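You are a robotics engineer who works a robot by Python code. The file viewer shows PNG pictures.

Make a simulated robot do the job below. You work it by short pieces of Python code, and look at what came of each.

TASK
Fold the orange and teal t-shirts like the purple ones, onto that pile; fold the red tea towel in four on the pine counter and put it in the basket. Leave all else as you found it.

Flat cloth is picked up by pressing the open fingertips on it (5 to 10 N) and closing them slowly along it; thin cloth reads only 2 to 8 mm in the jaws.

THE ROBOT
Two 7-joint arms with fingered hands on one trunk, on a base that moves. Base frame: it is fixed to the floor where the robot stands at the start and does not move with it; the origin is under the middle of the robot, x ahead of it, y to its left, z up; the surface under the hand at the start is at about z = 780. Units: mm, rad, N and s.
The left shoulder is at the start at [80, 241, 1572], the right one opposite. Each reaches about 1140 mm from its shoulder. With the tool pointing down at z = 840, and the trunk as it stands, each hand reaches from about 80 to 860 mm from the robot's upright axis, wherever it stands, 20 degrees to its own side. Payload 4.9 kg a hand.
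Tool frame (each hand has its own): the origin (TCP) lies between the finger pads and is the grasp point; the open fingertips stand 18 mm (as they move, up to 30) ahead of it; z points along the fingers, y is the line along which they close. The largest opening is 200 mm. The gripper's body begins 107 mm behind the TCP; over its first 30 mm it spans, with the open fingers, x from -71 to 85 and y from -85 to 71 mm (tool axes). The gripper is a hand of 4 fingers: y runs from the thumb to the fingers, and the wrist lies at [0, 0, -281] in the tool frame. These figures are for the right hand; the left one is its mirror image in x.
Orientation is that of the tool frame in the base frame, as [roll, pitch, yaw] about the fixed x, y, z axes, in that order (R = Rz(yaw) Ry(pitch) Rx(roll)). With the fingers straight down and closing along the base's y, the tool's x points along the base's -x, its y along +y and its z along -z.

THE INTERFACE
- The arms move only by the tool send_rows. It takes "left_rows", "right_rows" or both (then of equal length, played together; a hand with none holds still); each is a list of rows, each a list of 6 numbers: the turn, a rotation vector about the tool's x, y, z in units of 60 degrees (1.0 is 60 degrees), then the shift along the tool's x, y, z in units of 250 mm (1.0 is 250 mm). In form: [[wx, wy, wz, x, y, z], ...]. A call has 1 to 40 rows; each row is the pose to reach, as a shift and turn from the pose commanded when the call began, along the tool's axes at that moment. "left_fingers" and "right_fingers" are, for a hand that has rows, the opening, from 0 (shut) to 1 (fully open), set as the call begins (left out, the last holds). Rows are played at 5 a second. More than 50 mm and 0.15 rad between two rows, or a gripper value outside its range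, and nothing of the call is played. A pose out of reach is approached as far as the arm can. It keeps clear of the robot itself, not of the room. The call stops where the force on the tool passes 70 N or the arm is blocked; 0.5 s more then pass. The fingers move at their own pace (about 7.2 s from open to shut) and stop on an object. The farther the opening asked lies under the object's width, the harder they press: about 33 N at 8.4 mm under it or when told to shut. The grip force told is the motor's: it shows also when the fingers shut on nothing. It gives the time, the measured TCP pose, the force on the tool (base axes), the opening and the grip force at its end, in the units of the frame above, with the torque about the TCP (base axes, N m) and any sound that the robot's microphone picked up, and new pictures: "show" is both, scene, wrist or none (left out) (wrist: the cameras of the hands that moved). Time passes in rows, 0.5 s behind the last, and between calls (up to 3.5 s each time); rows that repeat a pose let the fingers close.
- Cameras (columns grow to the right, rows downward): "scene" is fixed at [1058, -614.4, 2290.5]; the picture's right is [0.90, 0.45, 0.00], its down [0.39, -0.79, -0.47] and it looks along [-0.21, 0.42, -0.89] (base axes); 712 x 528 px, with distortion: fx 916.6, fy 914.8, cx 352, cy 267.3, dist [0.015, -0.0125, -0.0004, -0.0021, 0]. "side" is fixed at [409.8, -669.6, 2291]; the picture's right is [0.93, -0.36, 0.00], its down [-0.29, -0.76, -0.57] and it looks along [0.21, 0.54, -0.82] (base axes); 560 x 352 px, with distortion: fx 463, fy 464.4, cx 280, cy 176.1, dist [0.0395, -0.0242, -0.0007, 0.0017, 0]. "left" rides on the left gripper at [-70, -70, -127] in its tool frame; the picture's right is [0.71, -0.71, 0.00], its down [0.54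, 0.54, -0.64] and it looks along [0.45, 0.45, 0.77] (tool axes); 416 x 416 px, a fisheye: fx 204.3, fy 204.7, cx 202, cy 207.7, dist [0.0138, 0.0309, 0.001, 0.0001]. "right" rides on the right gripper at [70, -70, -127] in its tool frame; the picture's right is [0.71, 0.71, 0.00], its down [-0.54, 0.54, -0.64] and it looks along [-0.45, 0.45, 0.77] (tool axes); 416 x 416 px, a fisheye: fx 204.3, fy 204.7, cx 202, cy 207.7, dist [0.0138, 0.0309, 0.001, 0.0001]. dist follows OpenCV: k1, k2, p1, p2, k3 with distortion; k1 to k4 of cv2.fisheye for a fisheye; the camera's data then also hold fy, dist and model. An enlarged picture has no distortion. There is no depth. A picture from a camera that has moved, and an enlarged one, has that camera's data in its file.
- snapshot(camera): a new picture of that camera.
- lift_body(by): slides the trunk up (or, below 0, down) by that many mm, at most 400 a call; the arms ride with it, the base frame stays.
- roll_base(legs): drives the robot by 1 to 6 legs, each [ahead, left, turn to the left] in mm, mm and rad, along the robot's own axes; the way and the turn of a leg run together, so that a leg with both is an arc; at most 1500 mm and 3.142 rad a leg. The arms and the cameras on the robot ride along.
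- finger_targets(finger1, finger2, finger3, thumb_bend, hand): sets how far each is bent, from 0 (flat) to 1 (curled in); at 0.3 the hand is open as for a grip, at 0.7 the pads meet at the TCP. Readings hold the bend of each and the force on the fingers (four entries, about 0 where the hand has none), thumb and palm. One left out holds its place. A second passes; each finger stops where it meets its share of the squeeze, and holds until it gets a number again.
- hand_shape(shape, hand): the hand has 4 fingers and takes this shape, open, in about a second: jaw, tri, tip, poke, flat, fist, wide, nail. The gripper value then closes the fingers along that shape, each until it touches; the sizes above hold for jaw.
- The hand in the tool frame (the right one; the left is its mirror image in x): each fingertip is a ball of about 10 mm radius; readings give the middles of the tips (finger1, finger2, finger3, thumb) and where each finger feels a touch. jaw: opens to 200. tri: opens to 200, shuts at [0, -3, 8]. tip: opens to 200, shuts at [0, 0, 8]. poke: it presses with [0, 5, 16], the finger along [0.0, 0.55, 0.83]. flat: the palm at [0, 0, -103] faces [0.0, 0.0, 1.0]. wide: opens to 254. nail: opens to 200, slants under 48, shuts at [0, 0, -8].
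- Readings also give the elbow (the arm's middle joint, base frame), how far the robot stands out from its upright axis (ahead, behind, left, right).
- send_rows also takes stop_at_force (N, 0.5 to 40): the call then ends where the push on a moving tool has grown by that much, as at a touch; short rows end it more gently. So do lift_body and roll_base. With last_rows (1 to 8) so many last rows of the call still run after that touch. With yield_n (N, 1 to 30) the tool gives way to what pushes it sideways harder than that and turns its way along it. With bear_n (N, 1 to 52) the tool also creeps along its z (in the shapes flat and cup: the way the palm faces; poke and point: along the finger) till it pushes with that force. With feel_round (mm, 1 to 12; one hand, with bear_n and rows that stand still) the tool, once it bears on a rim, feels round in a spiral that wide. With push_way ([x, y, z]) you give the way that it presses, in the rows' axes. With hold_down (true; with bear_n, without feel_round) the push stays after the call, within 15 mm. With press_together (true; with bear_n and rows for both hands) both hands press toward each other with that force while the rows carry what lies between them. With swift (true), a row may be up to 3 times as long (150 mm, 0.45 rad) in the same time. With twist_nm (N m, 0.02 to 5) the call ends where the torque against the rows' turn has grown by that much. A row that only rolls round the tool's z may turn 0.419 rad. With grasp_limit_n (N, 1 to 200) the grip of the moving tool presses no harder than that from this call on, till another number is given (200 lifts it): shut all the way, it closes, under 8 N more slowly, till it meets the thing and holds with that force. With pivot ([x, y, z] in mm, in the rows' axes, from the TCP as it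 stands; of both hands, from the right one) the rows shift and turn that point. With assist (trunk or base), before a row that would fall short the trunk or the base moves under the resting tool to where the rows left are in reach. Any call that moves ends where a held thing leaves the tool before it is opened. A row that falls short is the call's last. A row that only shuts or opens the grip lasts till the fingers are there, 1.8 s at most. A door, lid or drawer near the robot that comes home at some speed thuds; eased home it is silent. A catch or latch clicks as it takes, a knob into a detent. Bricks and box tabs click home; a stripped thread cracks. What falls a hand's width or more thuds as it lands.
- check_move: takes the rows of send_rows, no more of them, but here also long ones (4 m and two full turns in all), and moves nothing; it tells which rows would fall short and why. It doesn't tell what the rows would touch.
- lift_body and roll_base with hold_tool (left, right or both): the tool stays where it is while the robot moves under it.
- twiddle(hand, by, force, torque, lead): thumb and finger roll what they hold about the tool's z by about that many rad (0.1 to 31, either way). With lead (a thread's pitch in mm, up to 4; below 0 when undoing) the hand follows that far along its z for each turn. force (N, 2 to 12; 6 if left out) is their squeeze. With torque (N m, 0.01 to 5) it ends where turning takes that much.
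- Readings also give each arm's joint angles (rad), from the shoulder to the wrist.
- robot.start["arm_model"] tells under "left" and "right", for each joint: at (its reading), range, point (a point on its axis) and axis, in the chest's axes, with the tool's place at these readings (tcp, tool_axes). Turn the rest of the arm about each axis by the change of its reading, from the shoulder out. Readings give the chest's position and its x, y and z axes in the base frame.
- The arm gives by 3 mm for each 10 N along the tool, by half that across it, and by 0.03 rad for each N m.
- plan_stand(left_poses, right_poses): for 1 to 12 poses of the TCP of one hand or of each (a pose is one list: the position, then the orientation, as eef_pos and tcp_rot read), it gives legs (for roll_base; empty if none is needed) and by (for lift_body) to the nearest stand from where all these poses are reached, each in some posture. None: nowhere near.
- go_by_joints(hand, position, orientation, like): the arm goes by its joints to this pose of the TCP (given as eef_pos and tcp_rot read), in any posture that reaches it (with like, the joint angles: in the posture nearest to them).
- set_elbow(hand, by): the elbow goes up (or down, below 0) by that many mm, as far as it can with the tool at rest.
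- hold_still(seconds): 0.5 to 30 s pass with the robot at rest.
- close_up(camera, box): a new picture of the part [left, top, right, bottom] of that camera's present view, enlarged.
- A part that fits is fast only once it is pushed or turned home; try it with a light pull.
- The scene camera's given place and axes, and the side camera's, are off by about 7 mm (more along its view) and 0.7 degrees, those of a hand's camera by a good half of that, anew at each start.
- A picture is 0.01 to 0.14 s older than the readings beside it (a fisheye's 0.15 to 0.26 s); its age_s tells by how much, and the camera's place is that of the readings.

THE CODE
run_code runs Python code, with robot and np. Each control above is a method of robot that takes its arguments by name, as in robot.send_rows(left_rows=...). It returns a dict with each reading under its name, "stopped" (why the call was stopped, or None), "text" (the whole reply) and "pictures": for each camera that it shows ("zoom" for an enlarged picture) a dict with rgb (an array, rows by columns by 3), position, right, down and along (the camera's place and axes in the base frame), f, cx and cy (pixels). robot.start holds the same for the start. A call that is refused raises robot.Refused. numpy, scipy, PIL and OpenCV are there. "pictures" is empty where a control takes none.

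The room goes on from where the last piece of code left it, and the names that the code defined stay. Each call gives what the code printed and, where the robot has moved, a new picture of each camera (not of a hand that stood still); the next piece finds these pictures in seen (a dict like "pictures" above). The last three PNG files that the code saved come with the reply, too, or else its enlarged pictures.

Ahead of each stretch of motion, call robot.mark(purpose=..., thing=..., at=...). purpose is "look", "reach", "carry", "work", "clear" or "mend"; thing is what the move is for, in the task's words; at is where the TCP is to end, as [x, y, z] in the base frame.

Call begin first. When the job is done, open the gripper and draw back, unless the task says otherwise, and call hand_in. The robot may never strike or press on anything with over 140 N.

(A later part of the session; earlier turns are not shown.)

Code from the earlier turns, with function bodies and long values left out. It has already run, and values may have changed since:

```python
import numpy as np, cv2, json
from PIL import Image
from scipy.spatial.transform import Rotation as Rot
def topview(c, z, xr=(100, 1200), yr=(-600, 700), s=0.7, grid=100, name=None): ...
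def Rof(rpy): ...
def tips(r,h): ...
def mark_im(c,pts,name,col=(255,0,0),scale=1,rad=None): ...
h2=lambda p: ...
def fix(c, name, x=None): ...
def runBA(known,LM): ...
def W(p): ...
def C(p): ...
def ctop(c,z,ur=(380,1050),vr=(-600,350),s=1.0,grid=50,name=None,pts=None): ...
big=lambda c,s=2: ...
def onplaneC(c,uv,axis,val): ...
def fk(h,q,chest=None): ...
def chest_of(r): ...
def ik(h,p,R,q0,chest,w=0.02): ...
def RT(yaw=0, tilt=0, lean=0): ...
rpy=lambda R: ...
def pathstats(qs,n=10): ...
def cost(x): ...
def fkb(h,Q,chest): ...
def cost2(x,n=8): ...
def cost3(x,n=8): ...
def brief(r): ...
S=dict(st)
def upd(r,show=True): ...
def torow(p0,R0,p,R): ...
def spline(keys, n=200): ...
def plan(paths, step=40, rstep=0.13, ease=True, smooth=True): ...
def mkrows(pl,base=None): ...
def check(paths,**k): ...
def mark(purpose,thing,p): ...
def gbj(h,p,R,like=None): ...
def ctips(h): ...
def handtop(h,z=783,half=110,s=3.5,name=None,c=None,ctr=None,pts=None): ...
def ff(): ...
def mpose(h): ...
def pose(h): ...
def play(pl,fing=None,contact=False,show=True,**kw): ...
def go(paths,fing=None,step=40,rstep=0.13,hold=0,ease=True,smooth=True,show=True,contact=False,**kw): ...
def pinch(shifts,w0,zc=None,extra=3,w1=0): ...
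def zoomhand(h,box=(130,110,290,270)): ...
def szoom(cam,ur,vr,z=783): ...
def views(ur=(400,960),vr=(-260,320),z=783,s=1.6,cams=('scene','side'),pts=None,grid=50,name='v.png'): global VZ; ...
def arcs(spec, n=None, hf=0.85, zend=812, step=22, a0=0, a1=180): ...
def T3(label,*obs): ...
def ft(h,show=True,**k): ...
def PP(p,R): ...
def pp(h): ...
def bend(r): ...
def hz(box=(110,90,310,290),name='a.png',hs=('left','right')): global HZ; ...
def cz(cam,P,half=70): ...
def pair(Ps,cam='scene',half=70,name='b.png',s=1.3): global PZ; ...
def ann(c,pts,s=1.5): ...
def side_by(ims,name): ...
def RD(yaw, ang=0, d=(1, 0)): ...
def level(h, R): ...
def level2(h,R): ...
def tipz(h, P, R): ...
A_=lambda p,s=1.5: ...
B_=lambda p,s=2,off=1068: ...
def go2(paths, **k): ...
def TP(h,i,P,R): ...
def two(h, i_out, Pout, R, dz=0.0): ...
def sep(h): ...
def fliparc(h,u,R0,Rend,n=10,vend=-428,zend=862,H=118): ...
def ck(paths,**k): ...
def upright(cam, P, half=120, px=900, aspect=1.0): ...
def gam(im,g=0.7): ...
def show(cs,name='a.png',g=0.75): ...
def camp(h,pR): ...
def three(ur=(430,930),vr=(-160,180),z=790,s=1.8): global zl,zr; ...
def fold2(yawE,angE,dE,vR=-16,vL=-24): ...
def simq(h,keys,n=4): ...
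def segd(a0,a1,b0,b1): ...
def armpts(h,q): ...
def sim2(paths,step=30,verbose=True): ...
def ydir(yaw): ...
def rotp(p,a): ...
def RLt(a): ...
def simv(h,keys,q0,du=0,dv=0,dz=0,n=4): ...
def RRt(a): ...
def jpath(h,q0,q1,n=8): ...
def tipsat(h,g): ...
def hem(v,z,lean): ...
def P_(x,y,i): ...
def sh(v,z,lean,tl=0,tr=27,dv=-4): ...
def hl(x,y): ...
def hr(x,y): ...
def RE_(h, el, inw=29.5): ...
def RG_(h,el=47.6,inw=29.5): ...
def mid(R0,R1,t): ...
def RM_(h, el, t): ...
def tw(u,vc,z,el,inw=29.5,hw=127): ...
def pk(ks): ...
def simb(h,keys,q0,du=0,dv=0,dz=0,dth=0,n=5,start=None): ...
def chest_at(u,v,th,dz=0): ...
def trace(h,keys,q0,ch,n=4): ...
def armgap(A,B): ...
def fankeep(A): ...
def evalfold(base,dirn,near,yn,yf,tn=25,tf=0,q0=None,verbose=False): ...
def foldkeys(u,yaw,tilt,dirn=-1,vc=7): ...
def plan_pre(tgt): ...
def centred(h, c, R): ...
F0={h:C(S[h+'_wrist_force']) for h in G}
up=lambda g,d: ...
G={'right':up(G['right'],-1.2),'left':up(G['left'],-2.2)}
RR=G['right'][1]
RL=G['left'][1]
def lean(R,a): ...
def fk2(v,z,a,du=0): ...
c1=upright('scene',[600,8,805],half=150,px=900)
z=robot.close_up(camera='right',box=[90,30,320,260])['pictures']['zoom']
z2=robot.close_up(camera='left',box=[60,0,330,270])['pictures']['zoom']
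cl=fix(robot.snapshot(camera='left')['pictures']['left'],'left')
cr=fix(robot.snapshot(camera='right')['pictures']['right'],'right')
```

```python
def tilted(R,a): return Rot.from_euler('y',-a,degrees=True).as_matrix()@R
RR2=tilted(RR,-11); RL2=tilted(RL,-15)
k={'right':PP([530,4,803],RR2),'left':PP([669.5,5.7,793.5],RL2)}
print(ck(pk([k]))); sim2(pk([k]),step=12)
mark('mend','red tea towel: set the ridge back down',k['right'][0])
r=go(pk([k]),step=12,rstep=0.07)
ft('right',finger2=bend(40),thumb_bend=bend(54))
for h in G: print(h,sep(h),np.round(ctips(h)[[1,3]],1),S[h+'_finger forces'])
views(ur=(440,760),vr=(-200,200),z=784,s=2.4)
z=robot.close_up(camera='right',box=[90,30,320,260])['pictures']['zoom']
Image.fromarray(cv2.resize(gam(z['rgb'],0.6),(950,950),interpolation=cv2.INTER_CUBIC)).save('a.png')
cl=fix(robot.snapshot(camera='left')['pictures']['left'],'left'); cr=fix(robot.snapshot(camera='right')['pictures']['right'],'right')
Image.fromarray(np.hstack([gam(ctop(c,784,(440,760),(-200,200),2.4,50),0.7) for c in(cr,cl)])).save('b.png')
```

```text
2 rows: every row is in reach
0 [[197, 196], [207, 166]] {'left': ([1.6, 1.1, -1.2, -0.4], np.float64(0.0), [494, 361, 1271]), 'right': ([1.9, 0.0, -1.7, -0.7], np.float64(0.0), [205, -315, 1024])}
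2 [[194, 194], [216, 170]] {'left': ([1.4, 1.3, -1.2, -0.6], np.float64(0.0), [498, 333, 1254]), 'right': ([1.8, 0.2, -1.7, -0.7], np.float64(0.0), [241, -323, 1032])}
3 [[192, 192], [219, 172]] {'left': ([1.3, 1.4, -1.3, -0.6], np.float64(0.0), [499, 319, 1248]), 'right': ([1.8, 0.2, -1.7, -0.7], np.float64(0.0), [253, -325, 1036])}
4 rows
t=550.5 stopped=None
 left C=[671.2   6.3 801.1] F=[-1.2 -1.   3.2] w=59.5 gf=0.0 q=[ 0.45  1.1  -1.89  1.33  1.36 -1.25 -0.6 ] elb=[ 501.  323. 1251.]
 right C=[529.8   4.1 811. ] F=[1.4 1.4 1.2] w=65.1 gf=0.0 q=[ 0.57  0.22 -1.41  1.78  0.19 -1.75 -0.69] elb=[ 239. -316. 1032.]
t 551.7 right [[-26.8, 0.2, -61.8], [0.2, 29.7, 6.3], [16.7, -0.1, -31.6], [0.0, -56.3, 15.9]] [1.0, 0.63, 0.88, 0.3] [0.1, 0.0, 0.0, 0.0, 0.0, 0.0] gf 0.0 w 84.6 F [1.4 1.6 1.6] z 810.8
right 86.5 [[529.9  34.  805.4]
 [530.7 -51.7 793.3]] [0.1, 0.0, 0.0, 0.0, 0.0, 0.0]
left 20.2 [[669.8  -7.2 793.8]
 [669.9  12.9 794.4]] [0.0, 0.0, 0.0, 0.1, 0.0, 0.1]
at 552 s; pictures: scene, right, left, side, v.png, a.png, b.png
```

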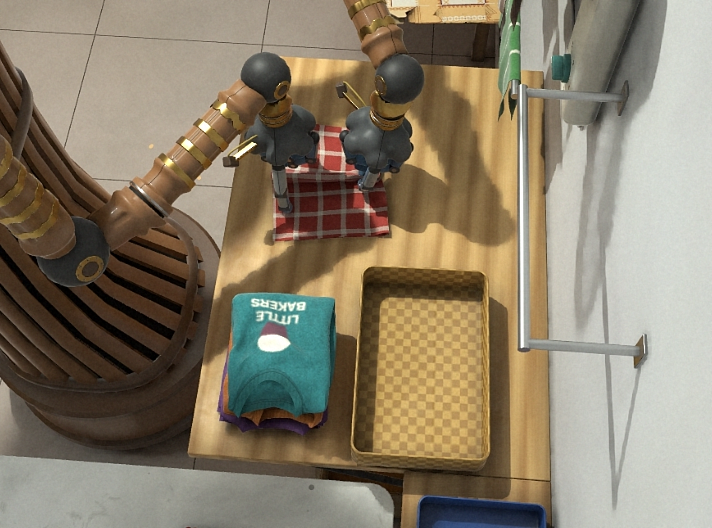

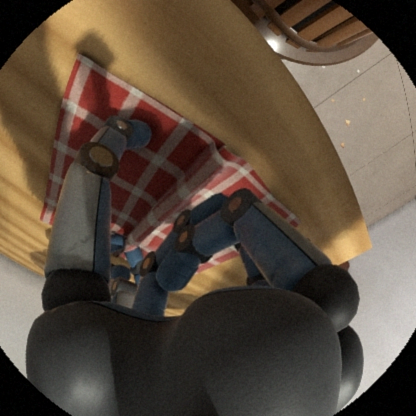

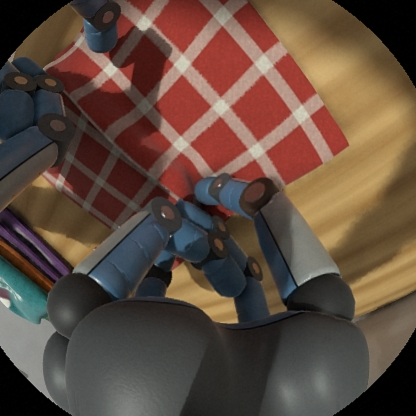

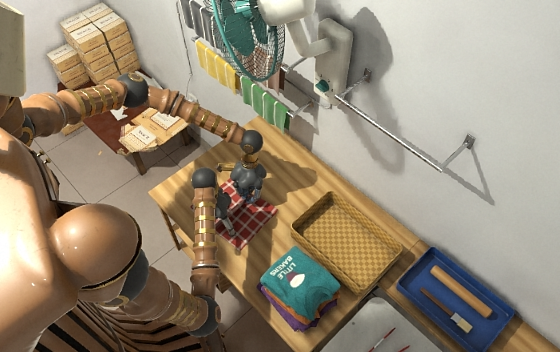

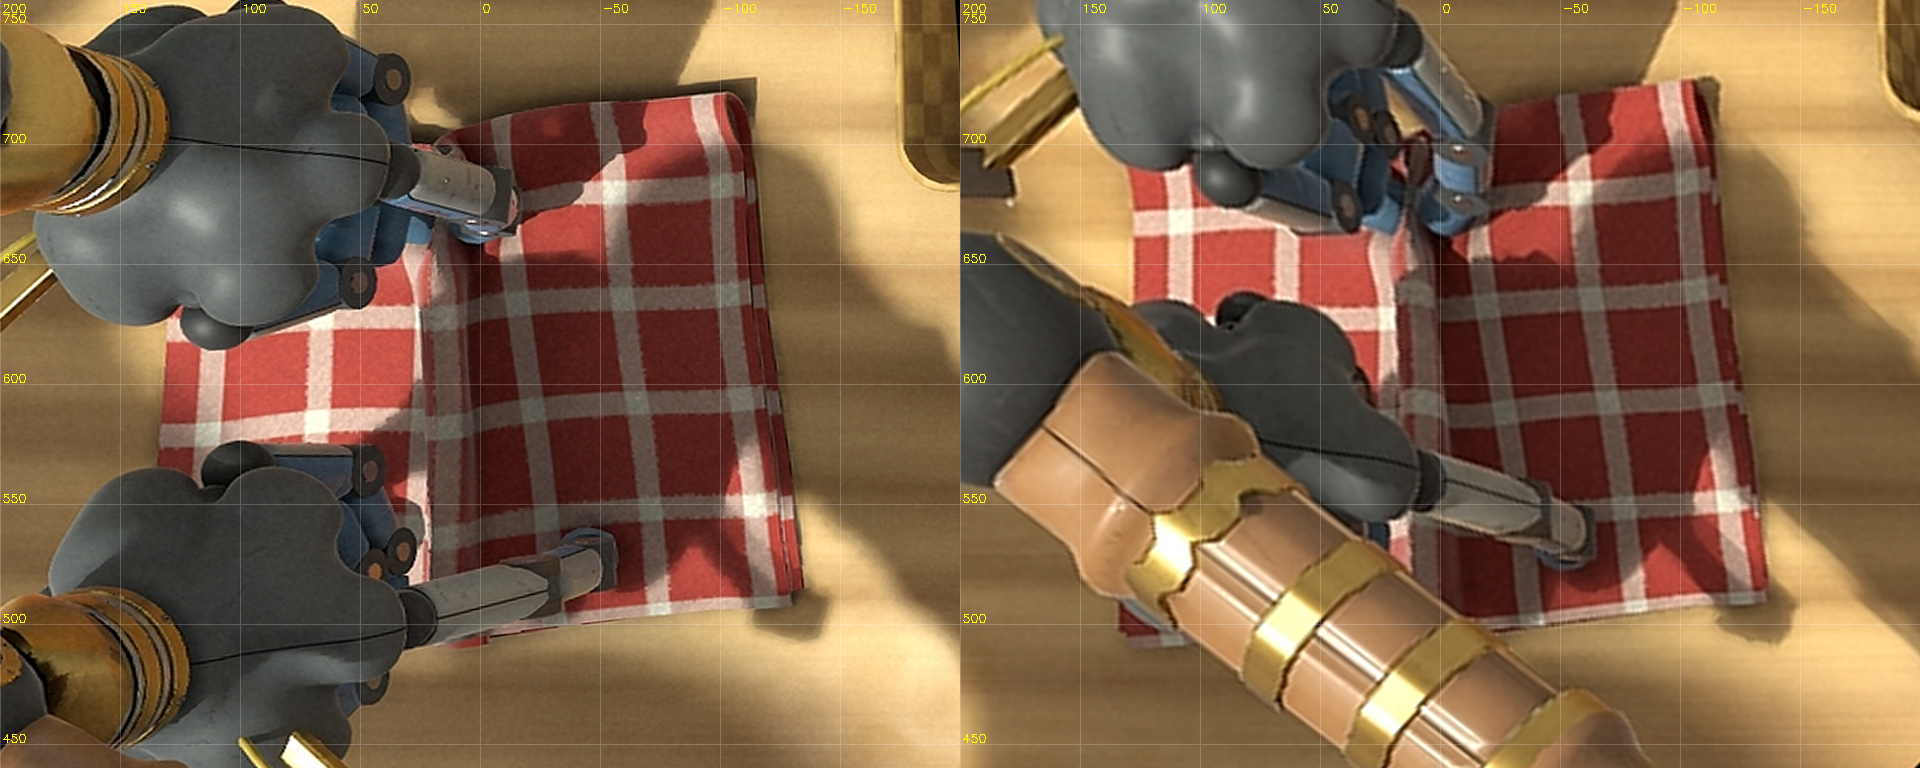

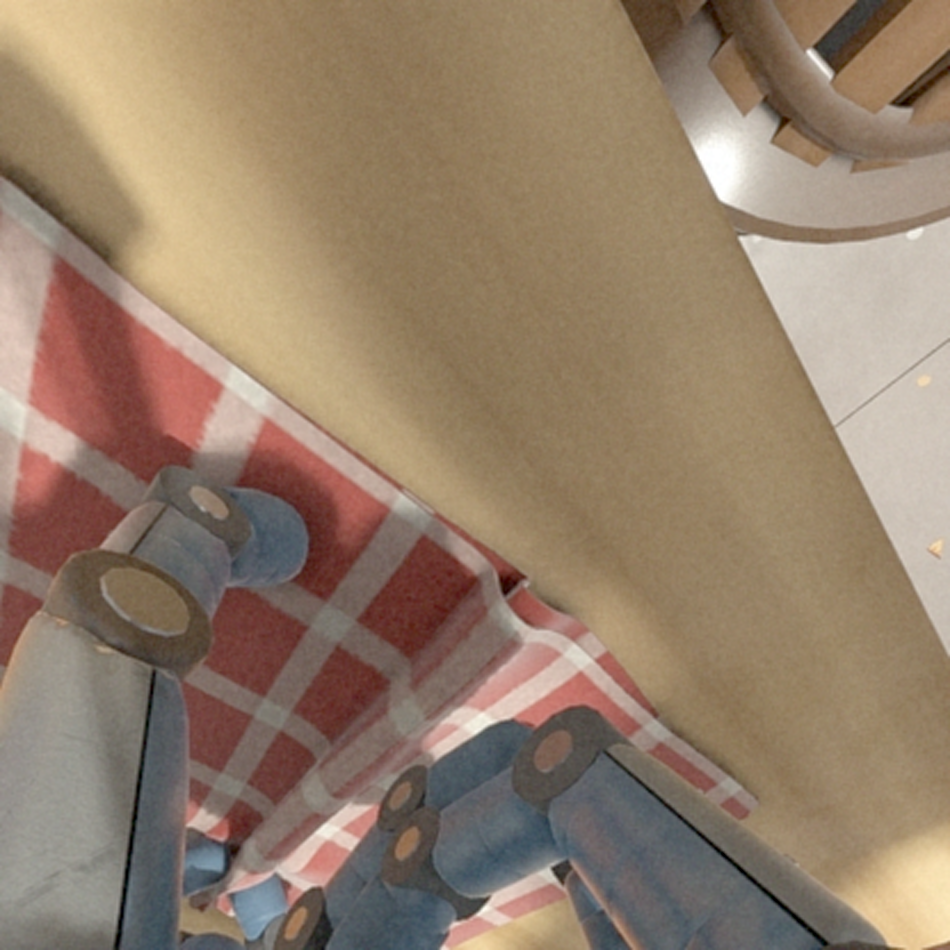

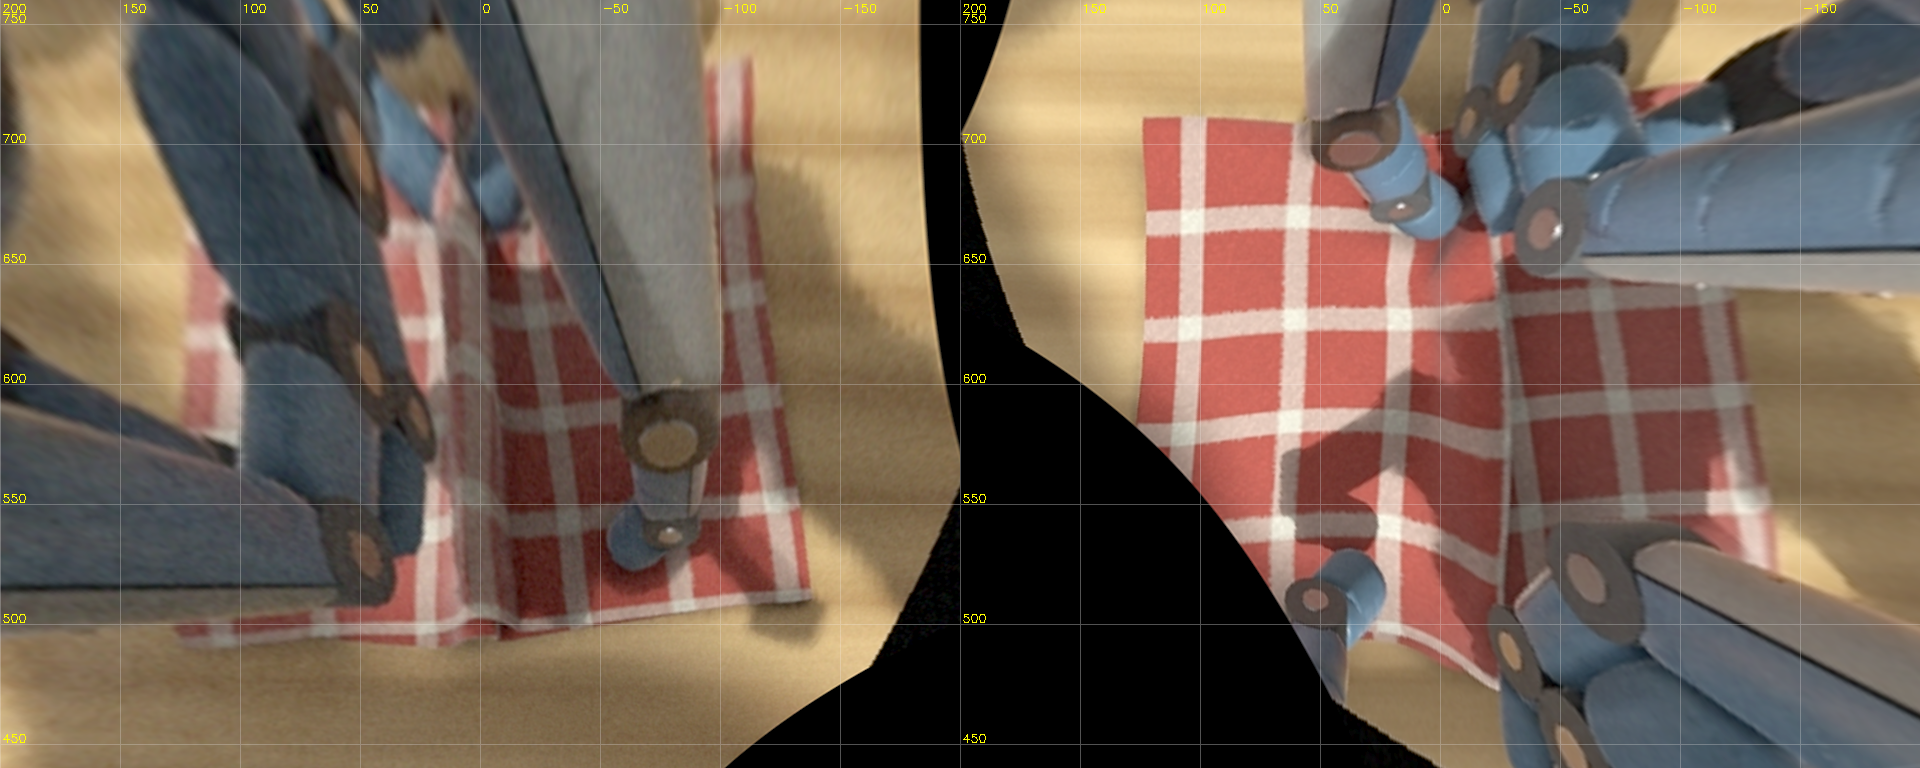

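```python
r=go2({'right':[PP([531,1,818],RR2)]},step=15)
print(S['right_fingertips'],S['right_bend'])
ft('right',finger2=bend(28),thumb_bend=bend(32))
print(np.round(ctips('right')[[1,3]],1))
z=robot.close_up(camera='right',box=[150,90,290,230])['pictures']['zoom']
Image.fromarray(cv2.resize(gam(z['rgb'],0.6),(950,950),interpolation=cv2.INTER_CUBIC)).save('a.png')
cr=fix(robot.snapshot(camera='right')['pictures']['right'],'right'); sc=szoom('scene',(440,760),(-200,200),784)
Image.fromarray(np.hstack([gam(ctop(c,784,(440,760),(-200,200),2.4,50),0.7) for c in(cr,sc)])).save('b.png')
```

```text
2 rows
t=553.0 stopped=None
 left C=[671.4   6.3 800.9] F=[-1.  -0.5  3. ] w=59.5 gf=0.0 q=[ 0.45  1.1  -1.89  1.33  1.36 -1.25 -0.6 ] elb=[ 501.  323. 1251.]
 right C=[5.302e+02 6.000e-01 8.256e+02] F=[0.8 1.1 2.7] w=78.7 gf=0.0 q=[ 0.59  0.22 -1.41  1.82  0.18 -1.78 -0.7 ] elb=[ 238. -317. 1031.]
[[-26.8, 0.2, -61.8], [0.1, 41.6, 8.5], [16.7, -0.1, -31.6], [1.0, -56.4, 8.7]] [1.0, 0.57, 0.88, 0.52]
t 554.3 right [[-26.8, 0.2, -61.8], [-0.1, 30.1, 7.1], [16.7, -0.1, -31.6], [0.0, -27.9, 5.3]] [1.0, 0.62, 0.88, 0.62] [0.0, 0.1, 0.0, 0.1, 0.0, 0.0] gf 0.0 w 62.6 F [0.4 1.5 2.7] z 825.9
[[531.   30.7 819.8]
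 [530.8 -27.3 819.7]]
at 554 s; pictures: scene, right, side, a.png, b.png
```

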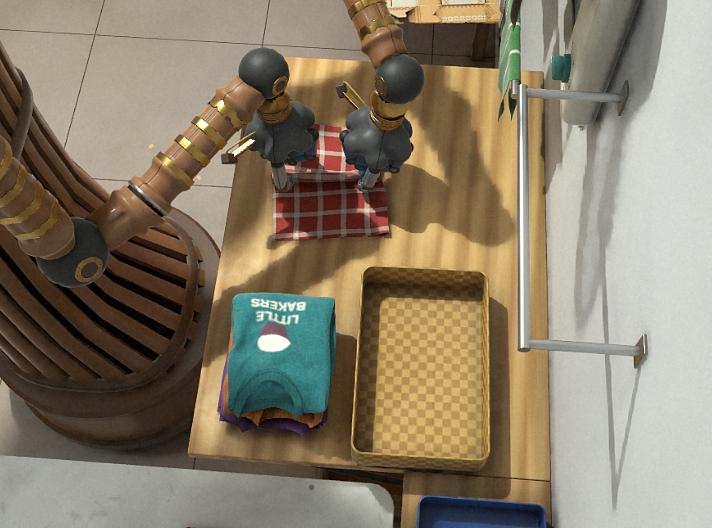

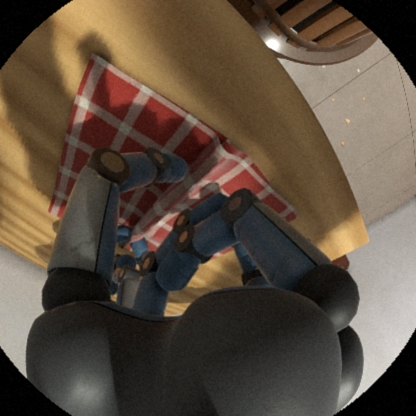

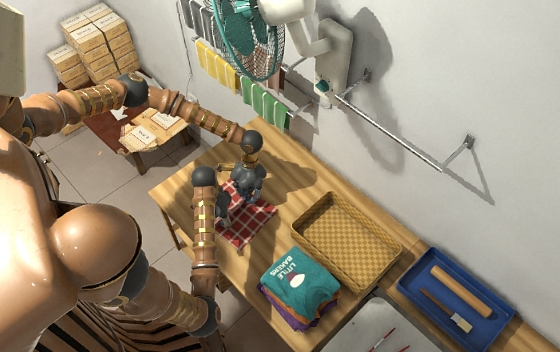

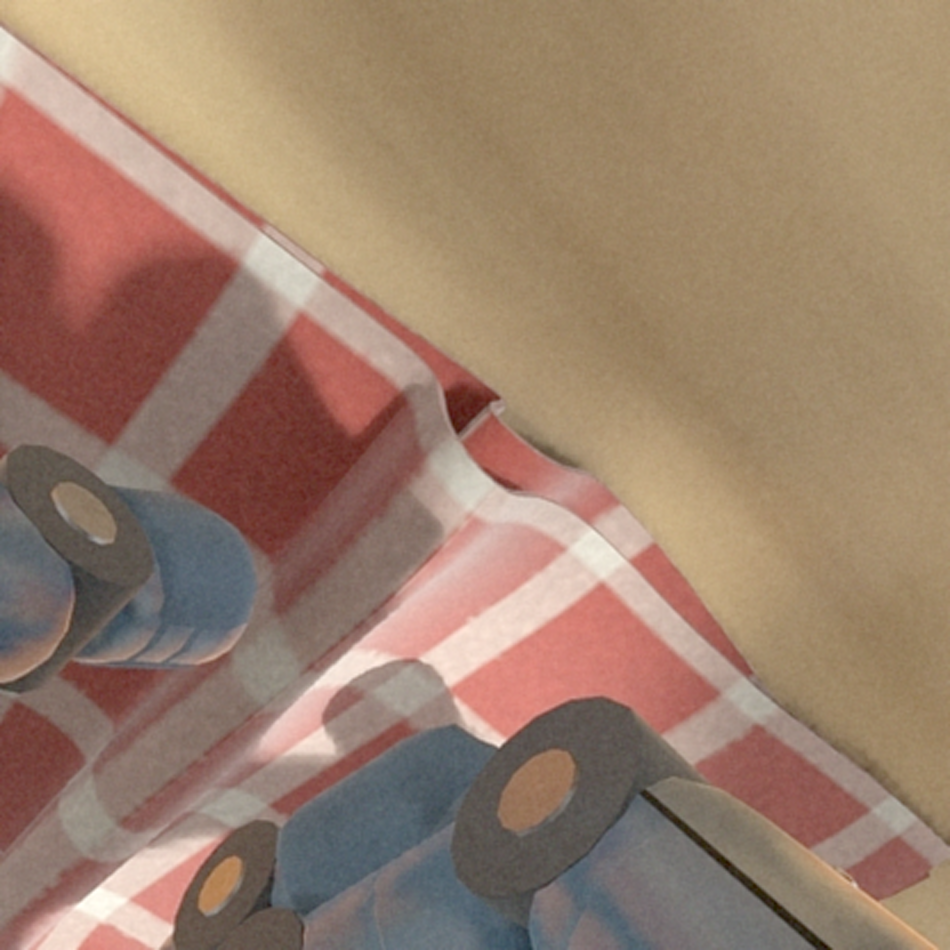

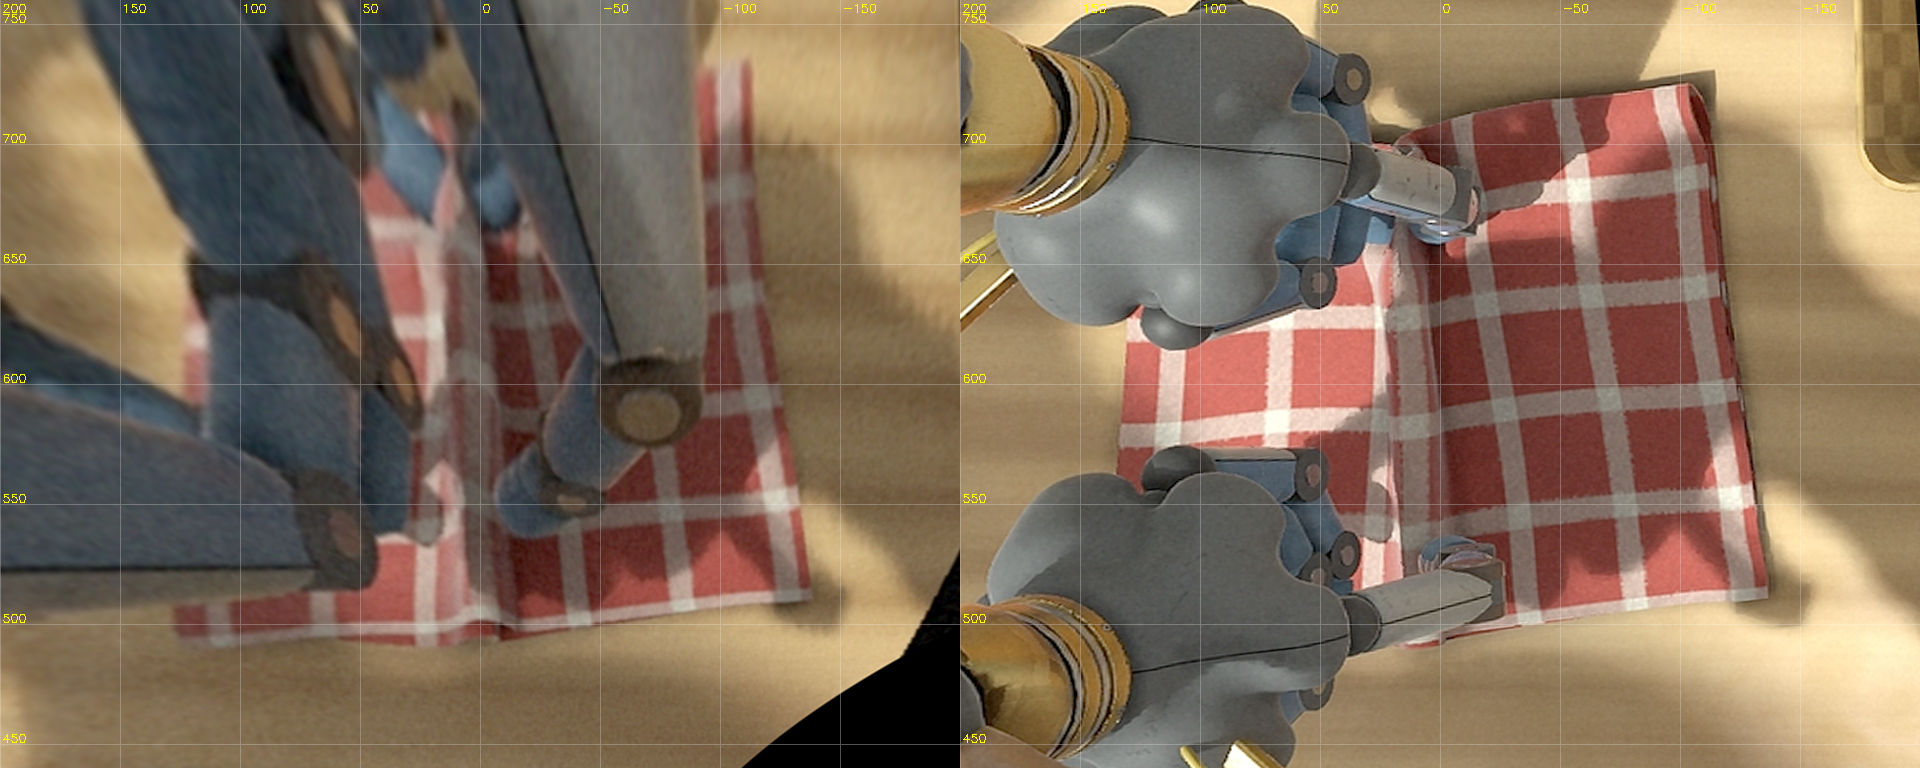

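```python
F0['right']=C(S['right_wrist_force'])
G['right']=centred('right',[531,-2,791.4],RT(0,3,0)); print(np.round(tipsat('right',G['right']),1))
mark('mend','red tea towel: near pinch through both layers',G['right'][0])
r=go({'right':[up(G['right'],10),G['right']]},step=12,hold=2,contact=True)
h='right'; print(h,np.round(ctips(h)[[1,3]],1),np.round(C(S[h+'_wrist_force'])-F0[h],1),S[h+'_finger forces'],S[h+'_fingertips'])
if max(S['right_finger forces'])<0.5:
    ft('right',finger2=bend(21),thumb_bend=bend(19)); print(np.round(ctips(h)[[1,3]],1))
z=robot.close_up(camera='right',box=[140,100,290,250])['pictures']['zoom']
Image.fromarray(cv2.resize(gam(z['rgb'],0.6),(950,950),interpolation=cv2.INTER_CUBIC)).save('a.png')
```

```text
[[531.   27.  791.4]
 [531.  -31.  791.4]]
5 rows
t=555.4 stopped=None
 left C=[671.3   6.5 800.9] F=[-1.  -0.5  3.1] w=59.5 gf=0.1 q=[ 0.45  1.1  -1.89  1.33  1.36 -1.25 -0.6 ] elb=[ 501.  323. 1251.]
 right C=[530.3  -2.6 799.1] F=[-0.4  0.2  5.4] w=62.3 gf=0.2 q=[ 0.59  0.21 -1.41  1.76  0.2  -1.73 -0.73] elb=[ 235. -317. 1031.]
right [[532.1  27.6 791.8]
 [530.8 -30.3 792.9]] [-0.8 -1.3  2.7] [0.1, 0.0, 0.0, 0.0, 0.1, 0.0] [[-26.8, 0.2, -61.8], [-1.6, 30.0, 8.3], [16.7, -0.1, -31.6], [0.0, -27.9, 5.3]]
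t 556.6 right [[-26.8, 0.2, -61.8], [-0.5, 21.6, 7.9], [16.7, -0.1, -31.6], [0.4, -16.2, 4.9]] [1.0, 0.65, 0.88, 0.68] [0.0, 0.0, 0.1, 0.0, 0.1, 0.1] gf 0.1 w 59.2 F [-0.3  0.4  5.5] z 799.2
[[531.2  19.3 792. ]
 [530.4 -18.6 793.8]]
at 557 s; pictures: scene, right, side, a.png
```

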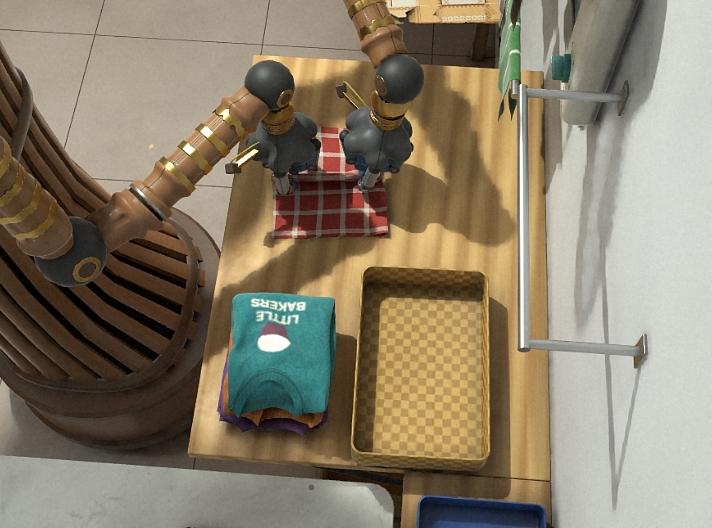

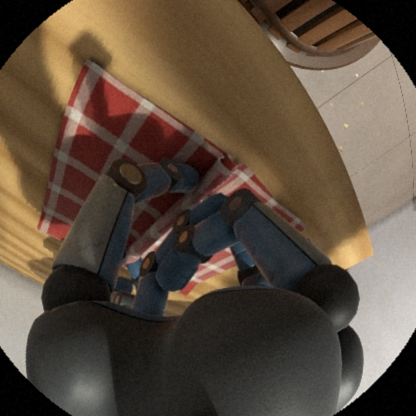

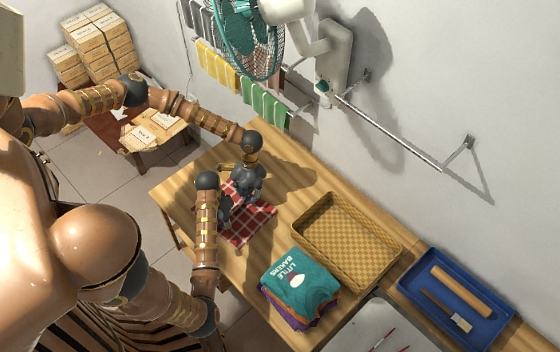

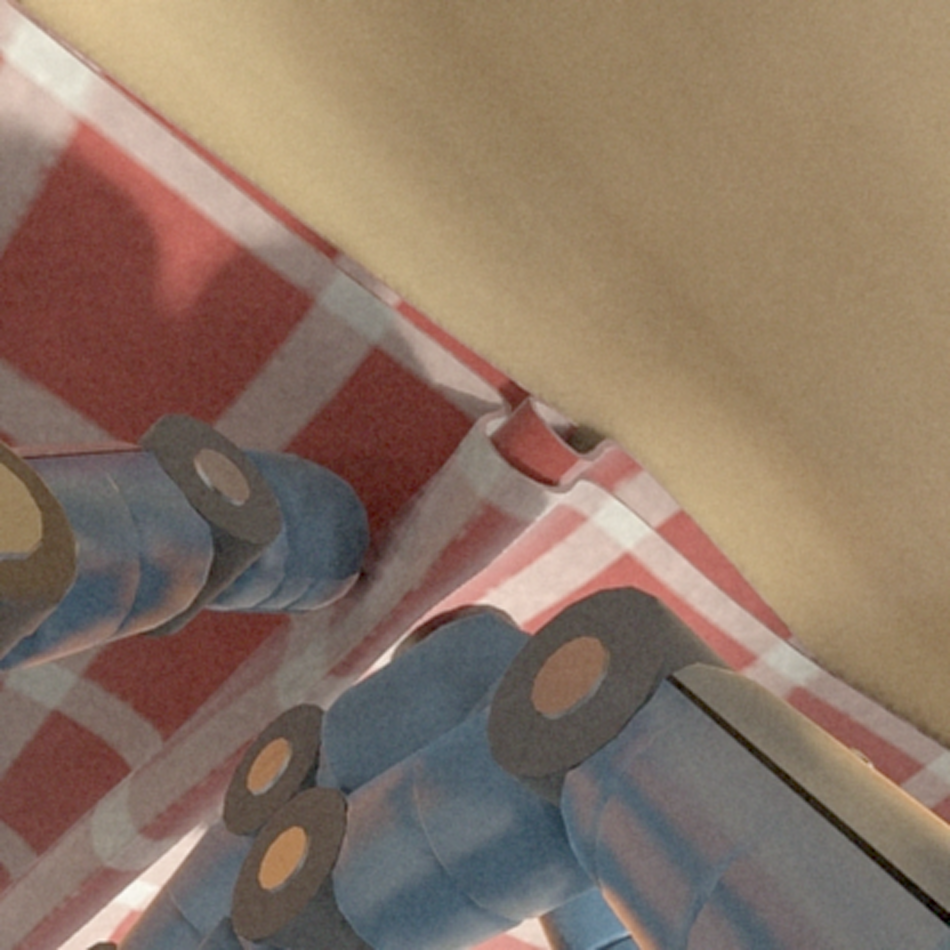

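```python
t=ctips('right')[[1,3]]
G['right']=centred('right',[531,(t[0,1]+t[1,1])/2,791.0],RT(0,3,0))
r=go({'right':[G['right']]},hold=2,contact=True)
print(np.round(ctips(h)[[1,3]],1),np.round(C(S[h+'_wrist_force'])-F0[h],1),S[h+'_finger forces'])
cr=fix(robot.snapshot(camera='right')['pictures']['right'],'right'); im0=gam(ctop(cr,784,(440,640),(-200,200),2.4,50),0.7)
if max(S['right_finger forces'])<0.5:
    ft('right',finger2=0.735,thumb_bend=0.745); upd(robot.hold_still(seconds=0.5),False)
    print(sep(h),np.round(ctips(h)[[1,3]],1),np.round(C(S[h+'_wrist_force'])-F0[h],1),S[h+'_finger forces'])
z=robot.close_up(camera='right',box=[140,100,290,250])['pictures']['zoom']
Image.fromarray(cv2.resize(gam(z['rgb'],0.6),(950,950),interpolation=cv2.INTER_CUBIC)).save('a.png')
cr=fix(robot.snapshot(camera='right')['pictures']['right'],'right')
Image.fromarray(np.hstack([im0,gam(ctop(cr,784,(440,640),(-200,200),2.4,50),0.7)])).save('b.png')
```

```text
3 rows
t=557.4 stopped=None
 left C=[671.5   6.3 800.8] F=[-1.  -0.4  3.1] w=59.5 gf=0.1 q=[ 0.45  1.1  -1.89  1.32  1.36 -1.25 -0.6 ] elb=[ 501.  323. 1251.]
 right C=[530.6  -3.  798.3] F=[-0.9 -1.1  5.8] w=58.9 gf=0.0 q=[ 0.67  0.17 -1.43  1.78  0.19 -1.7  -0.78] elb=[ 217. -313. 1027.]
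[[531.3  19.1 792.2]
 [530.8 -18.3 792.1]] [-1.3 -2.6  3.1] [0.1, 0.1, 0.0, 0.1, 0.0, 0.0]
t 558.2 right [[-26.8, 0.2, -61.8], [-0.4, 14.8, 8.8], [16.7, -0.1, -31.6], [0.7, -2.6, 1.9]] [1.0, 0.68, 0.88, 0.74] [0.0, 0.0, 0.1, 0.0, 0.0, 0.0] gf 0.1 w 54.6 F [-0.3  1.3 10.3] z 799.6
19.6 [[531.2  13.2 792.5]
 [530.4  -5.7 797.5]] [-0.8 -0.7  7.9] [0.1, 0.1, 0.1, 0.0, 0.0, 0.0]
at 559 s; pictures: scene, right, side, a.png, b.png
```

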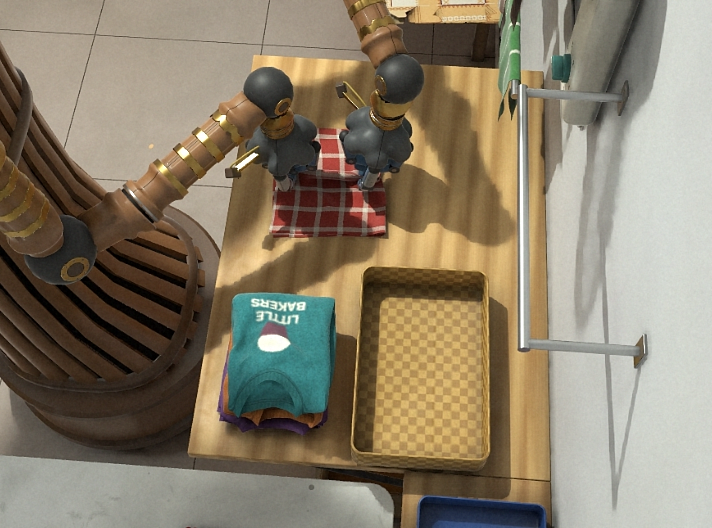

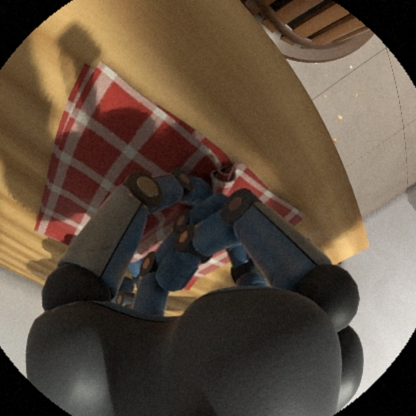

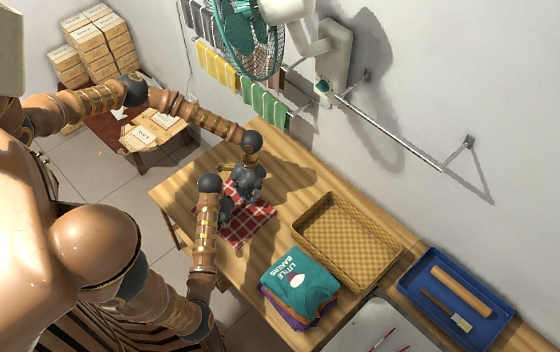

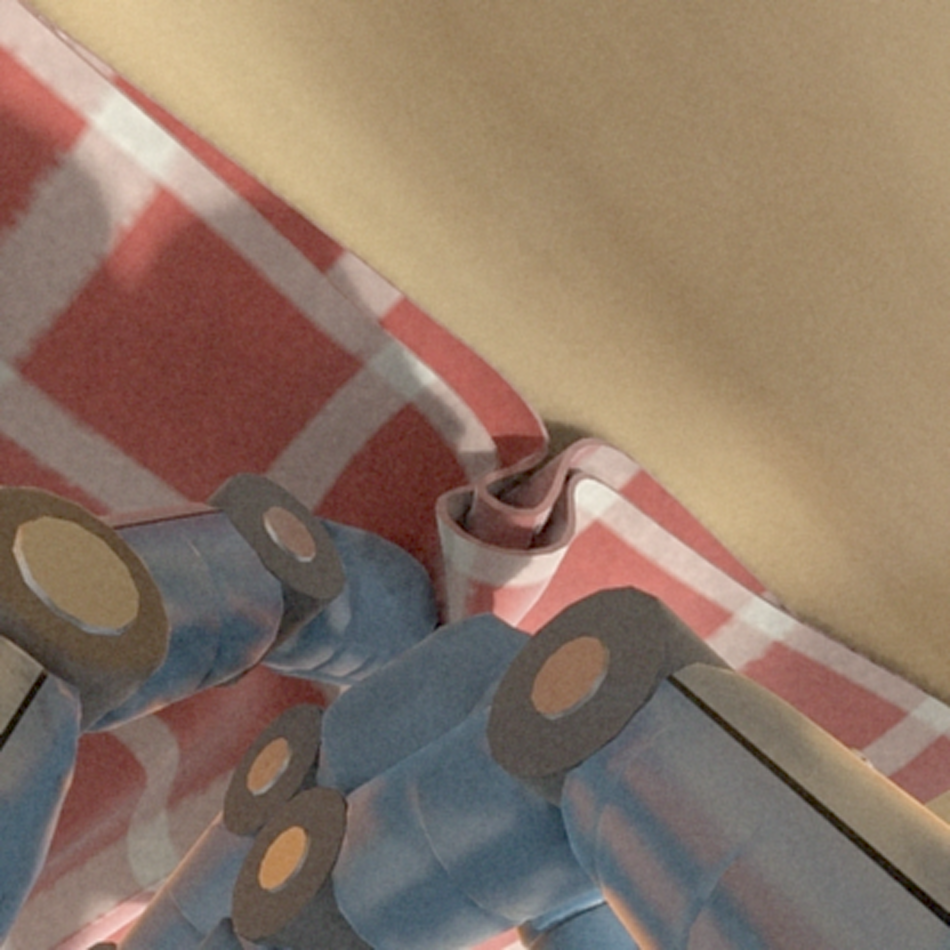

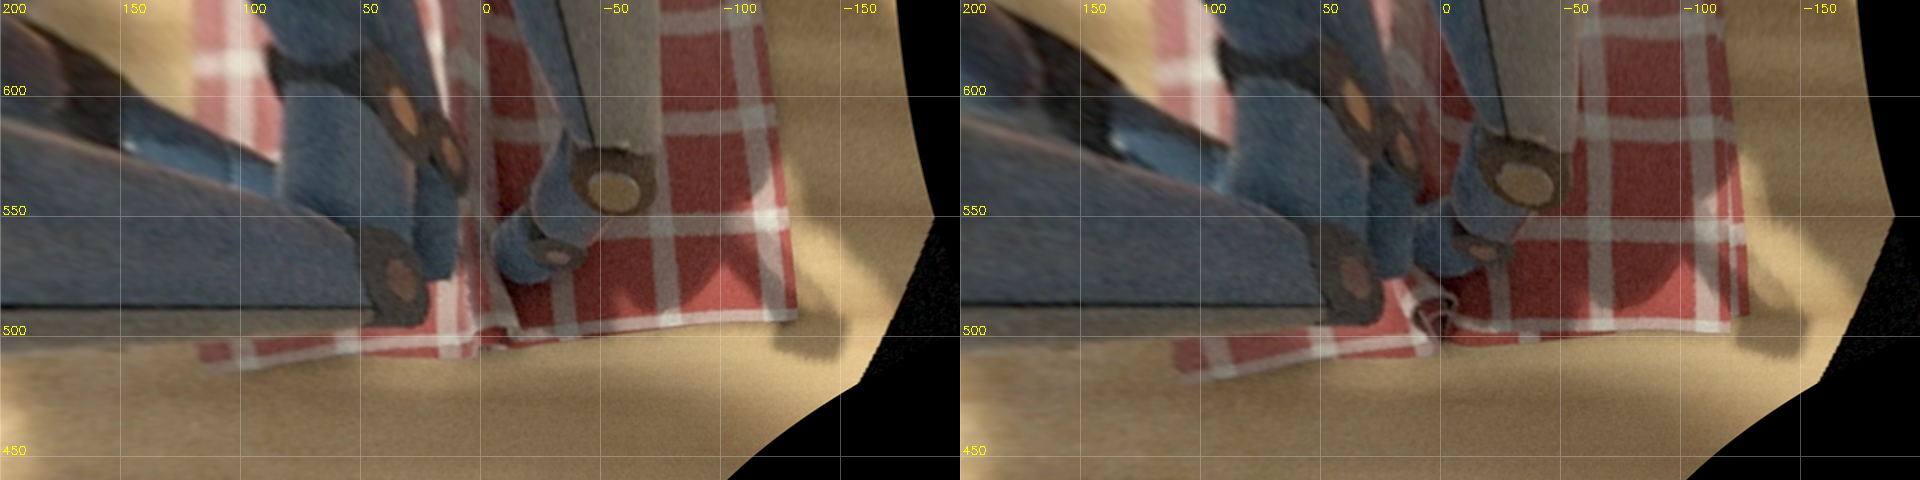

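```python
RR=G['right'][1]; RL=RL2
print(pp('right'),pp('left'),np.round(ctips('right')[[1,3]].mean(0),1),np.round(ctips('left')[[1,3]].mean(0),1))
OFF={h:np.array(S[h+'_fingertips'],float)[[1,3]].mean(0) for h in('left','right')}
def fk2(v,z,a,zr=0,ur=531,ul=670,vr=0):
    R1=lean(RR,a);R2=lean(RL,a)
    return {'right':(np.array([ur,v+vr,z+zr])-R1@OFF['right'],R1),'left':(np.array([ul,v,z])-R2@OFF['left'],R2)}
mark('work','red tea towel: second fold',[600,10,840])
r=go(pk([fk2(3.5,805,0),fk2(8,832,2)]),step=9)
for h in G: print(h,sep(h),np.round(ctips(h)[[1,3]],1),S[h+'_finger forces'])
z=robot.close_up(camera='right',box=[90,30,320,260])['pictures']['zoom']
Image.fromarray(cv2.resize(gam(z['rgb'],0.6),(950,950),interpolation=cv2.INTER_CUBIC)).save('a.png')
c1=upright('scene',[600,8,805],half=150,px=900); show([c1],'b.png')
```

```text
[530.90538472  -1.59021722 792.03698181] [669.63391357   6.0070358  793.0747582 ] [530.8   3.8 795. ] [669.6   2.9 794.1]
5 rows
t=560.3 stopped=None
 left C=[671.2  10.8 839.3] F=[-0.3 -1.1  2.9] w=59.5 gf=0.0 q=[ 0.47  1.15 -1.88  1.4   1.39 -1.31 -0.55] elb=[ 510.  334. 1274.]
 right C=[530.4   1.7 836.9] F=[-0.8  0.8  0.8] w=54.2 gf=0.1 q=[ 0.64  0.19 -1.39  1.86  0.24 -1.77 -0.76] elb=[ 227. -315. 1029.]
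right 18.4 [[530.2  18.1 828. ]
 [530.5   0.9 834.5]] [0.1, 0.0, 0.0, 0.0, 0.0, 0.0]
left 20.2 [[669.5  -2.5 831.9]
 [669.6  17.6 833. ]] [0.0, 0.0, 0.0, 0.0, 0.1, 0.1]
at 560 s; pictures: scene, right, left, side, a.png, b.png
```

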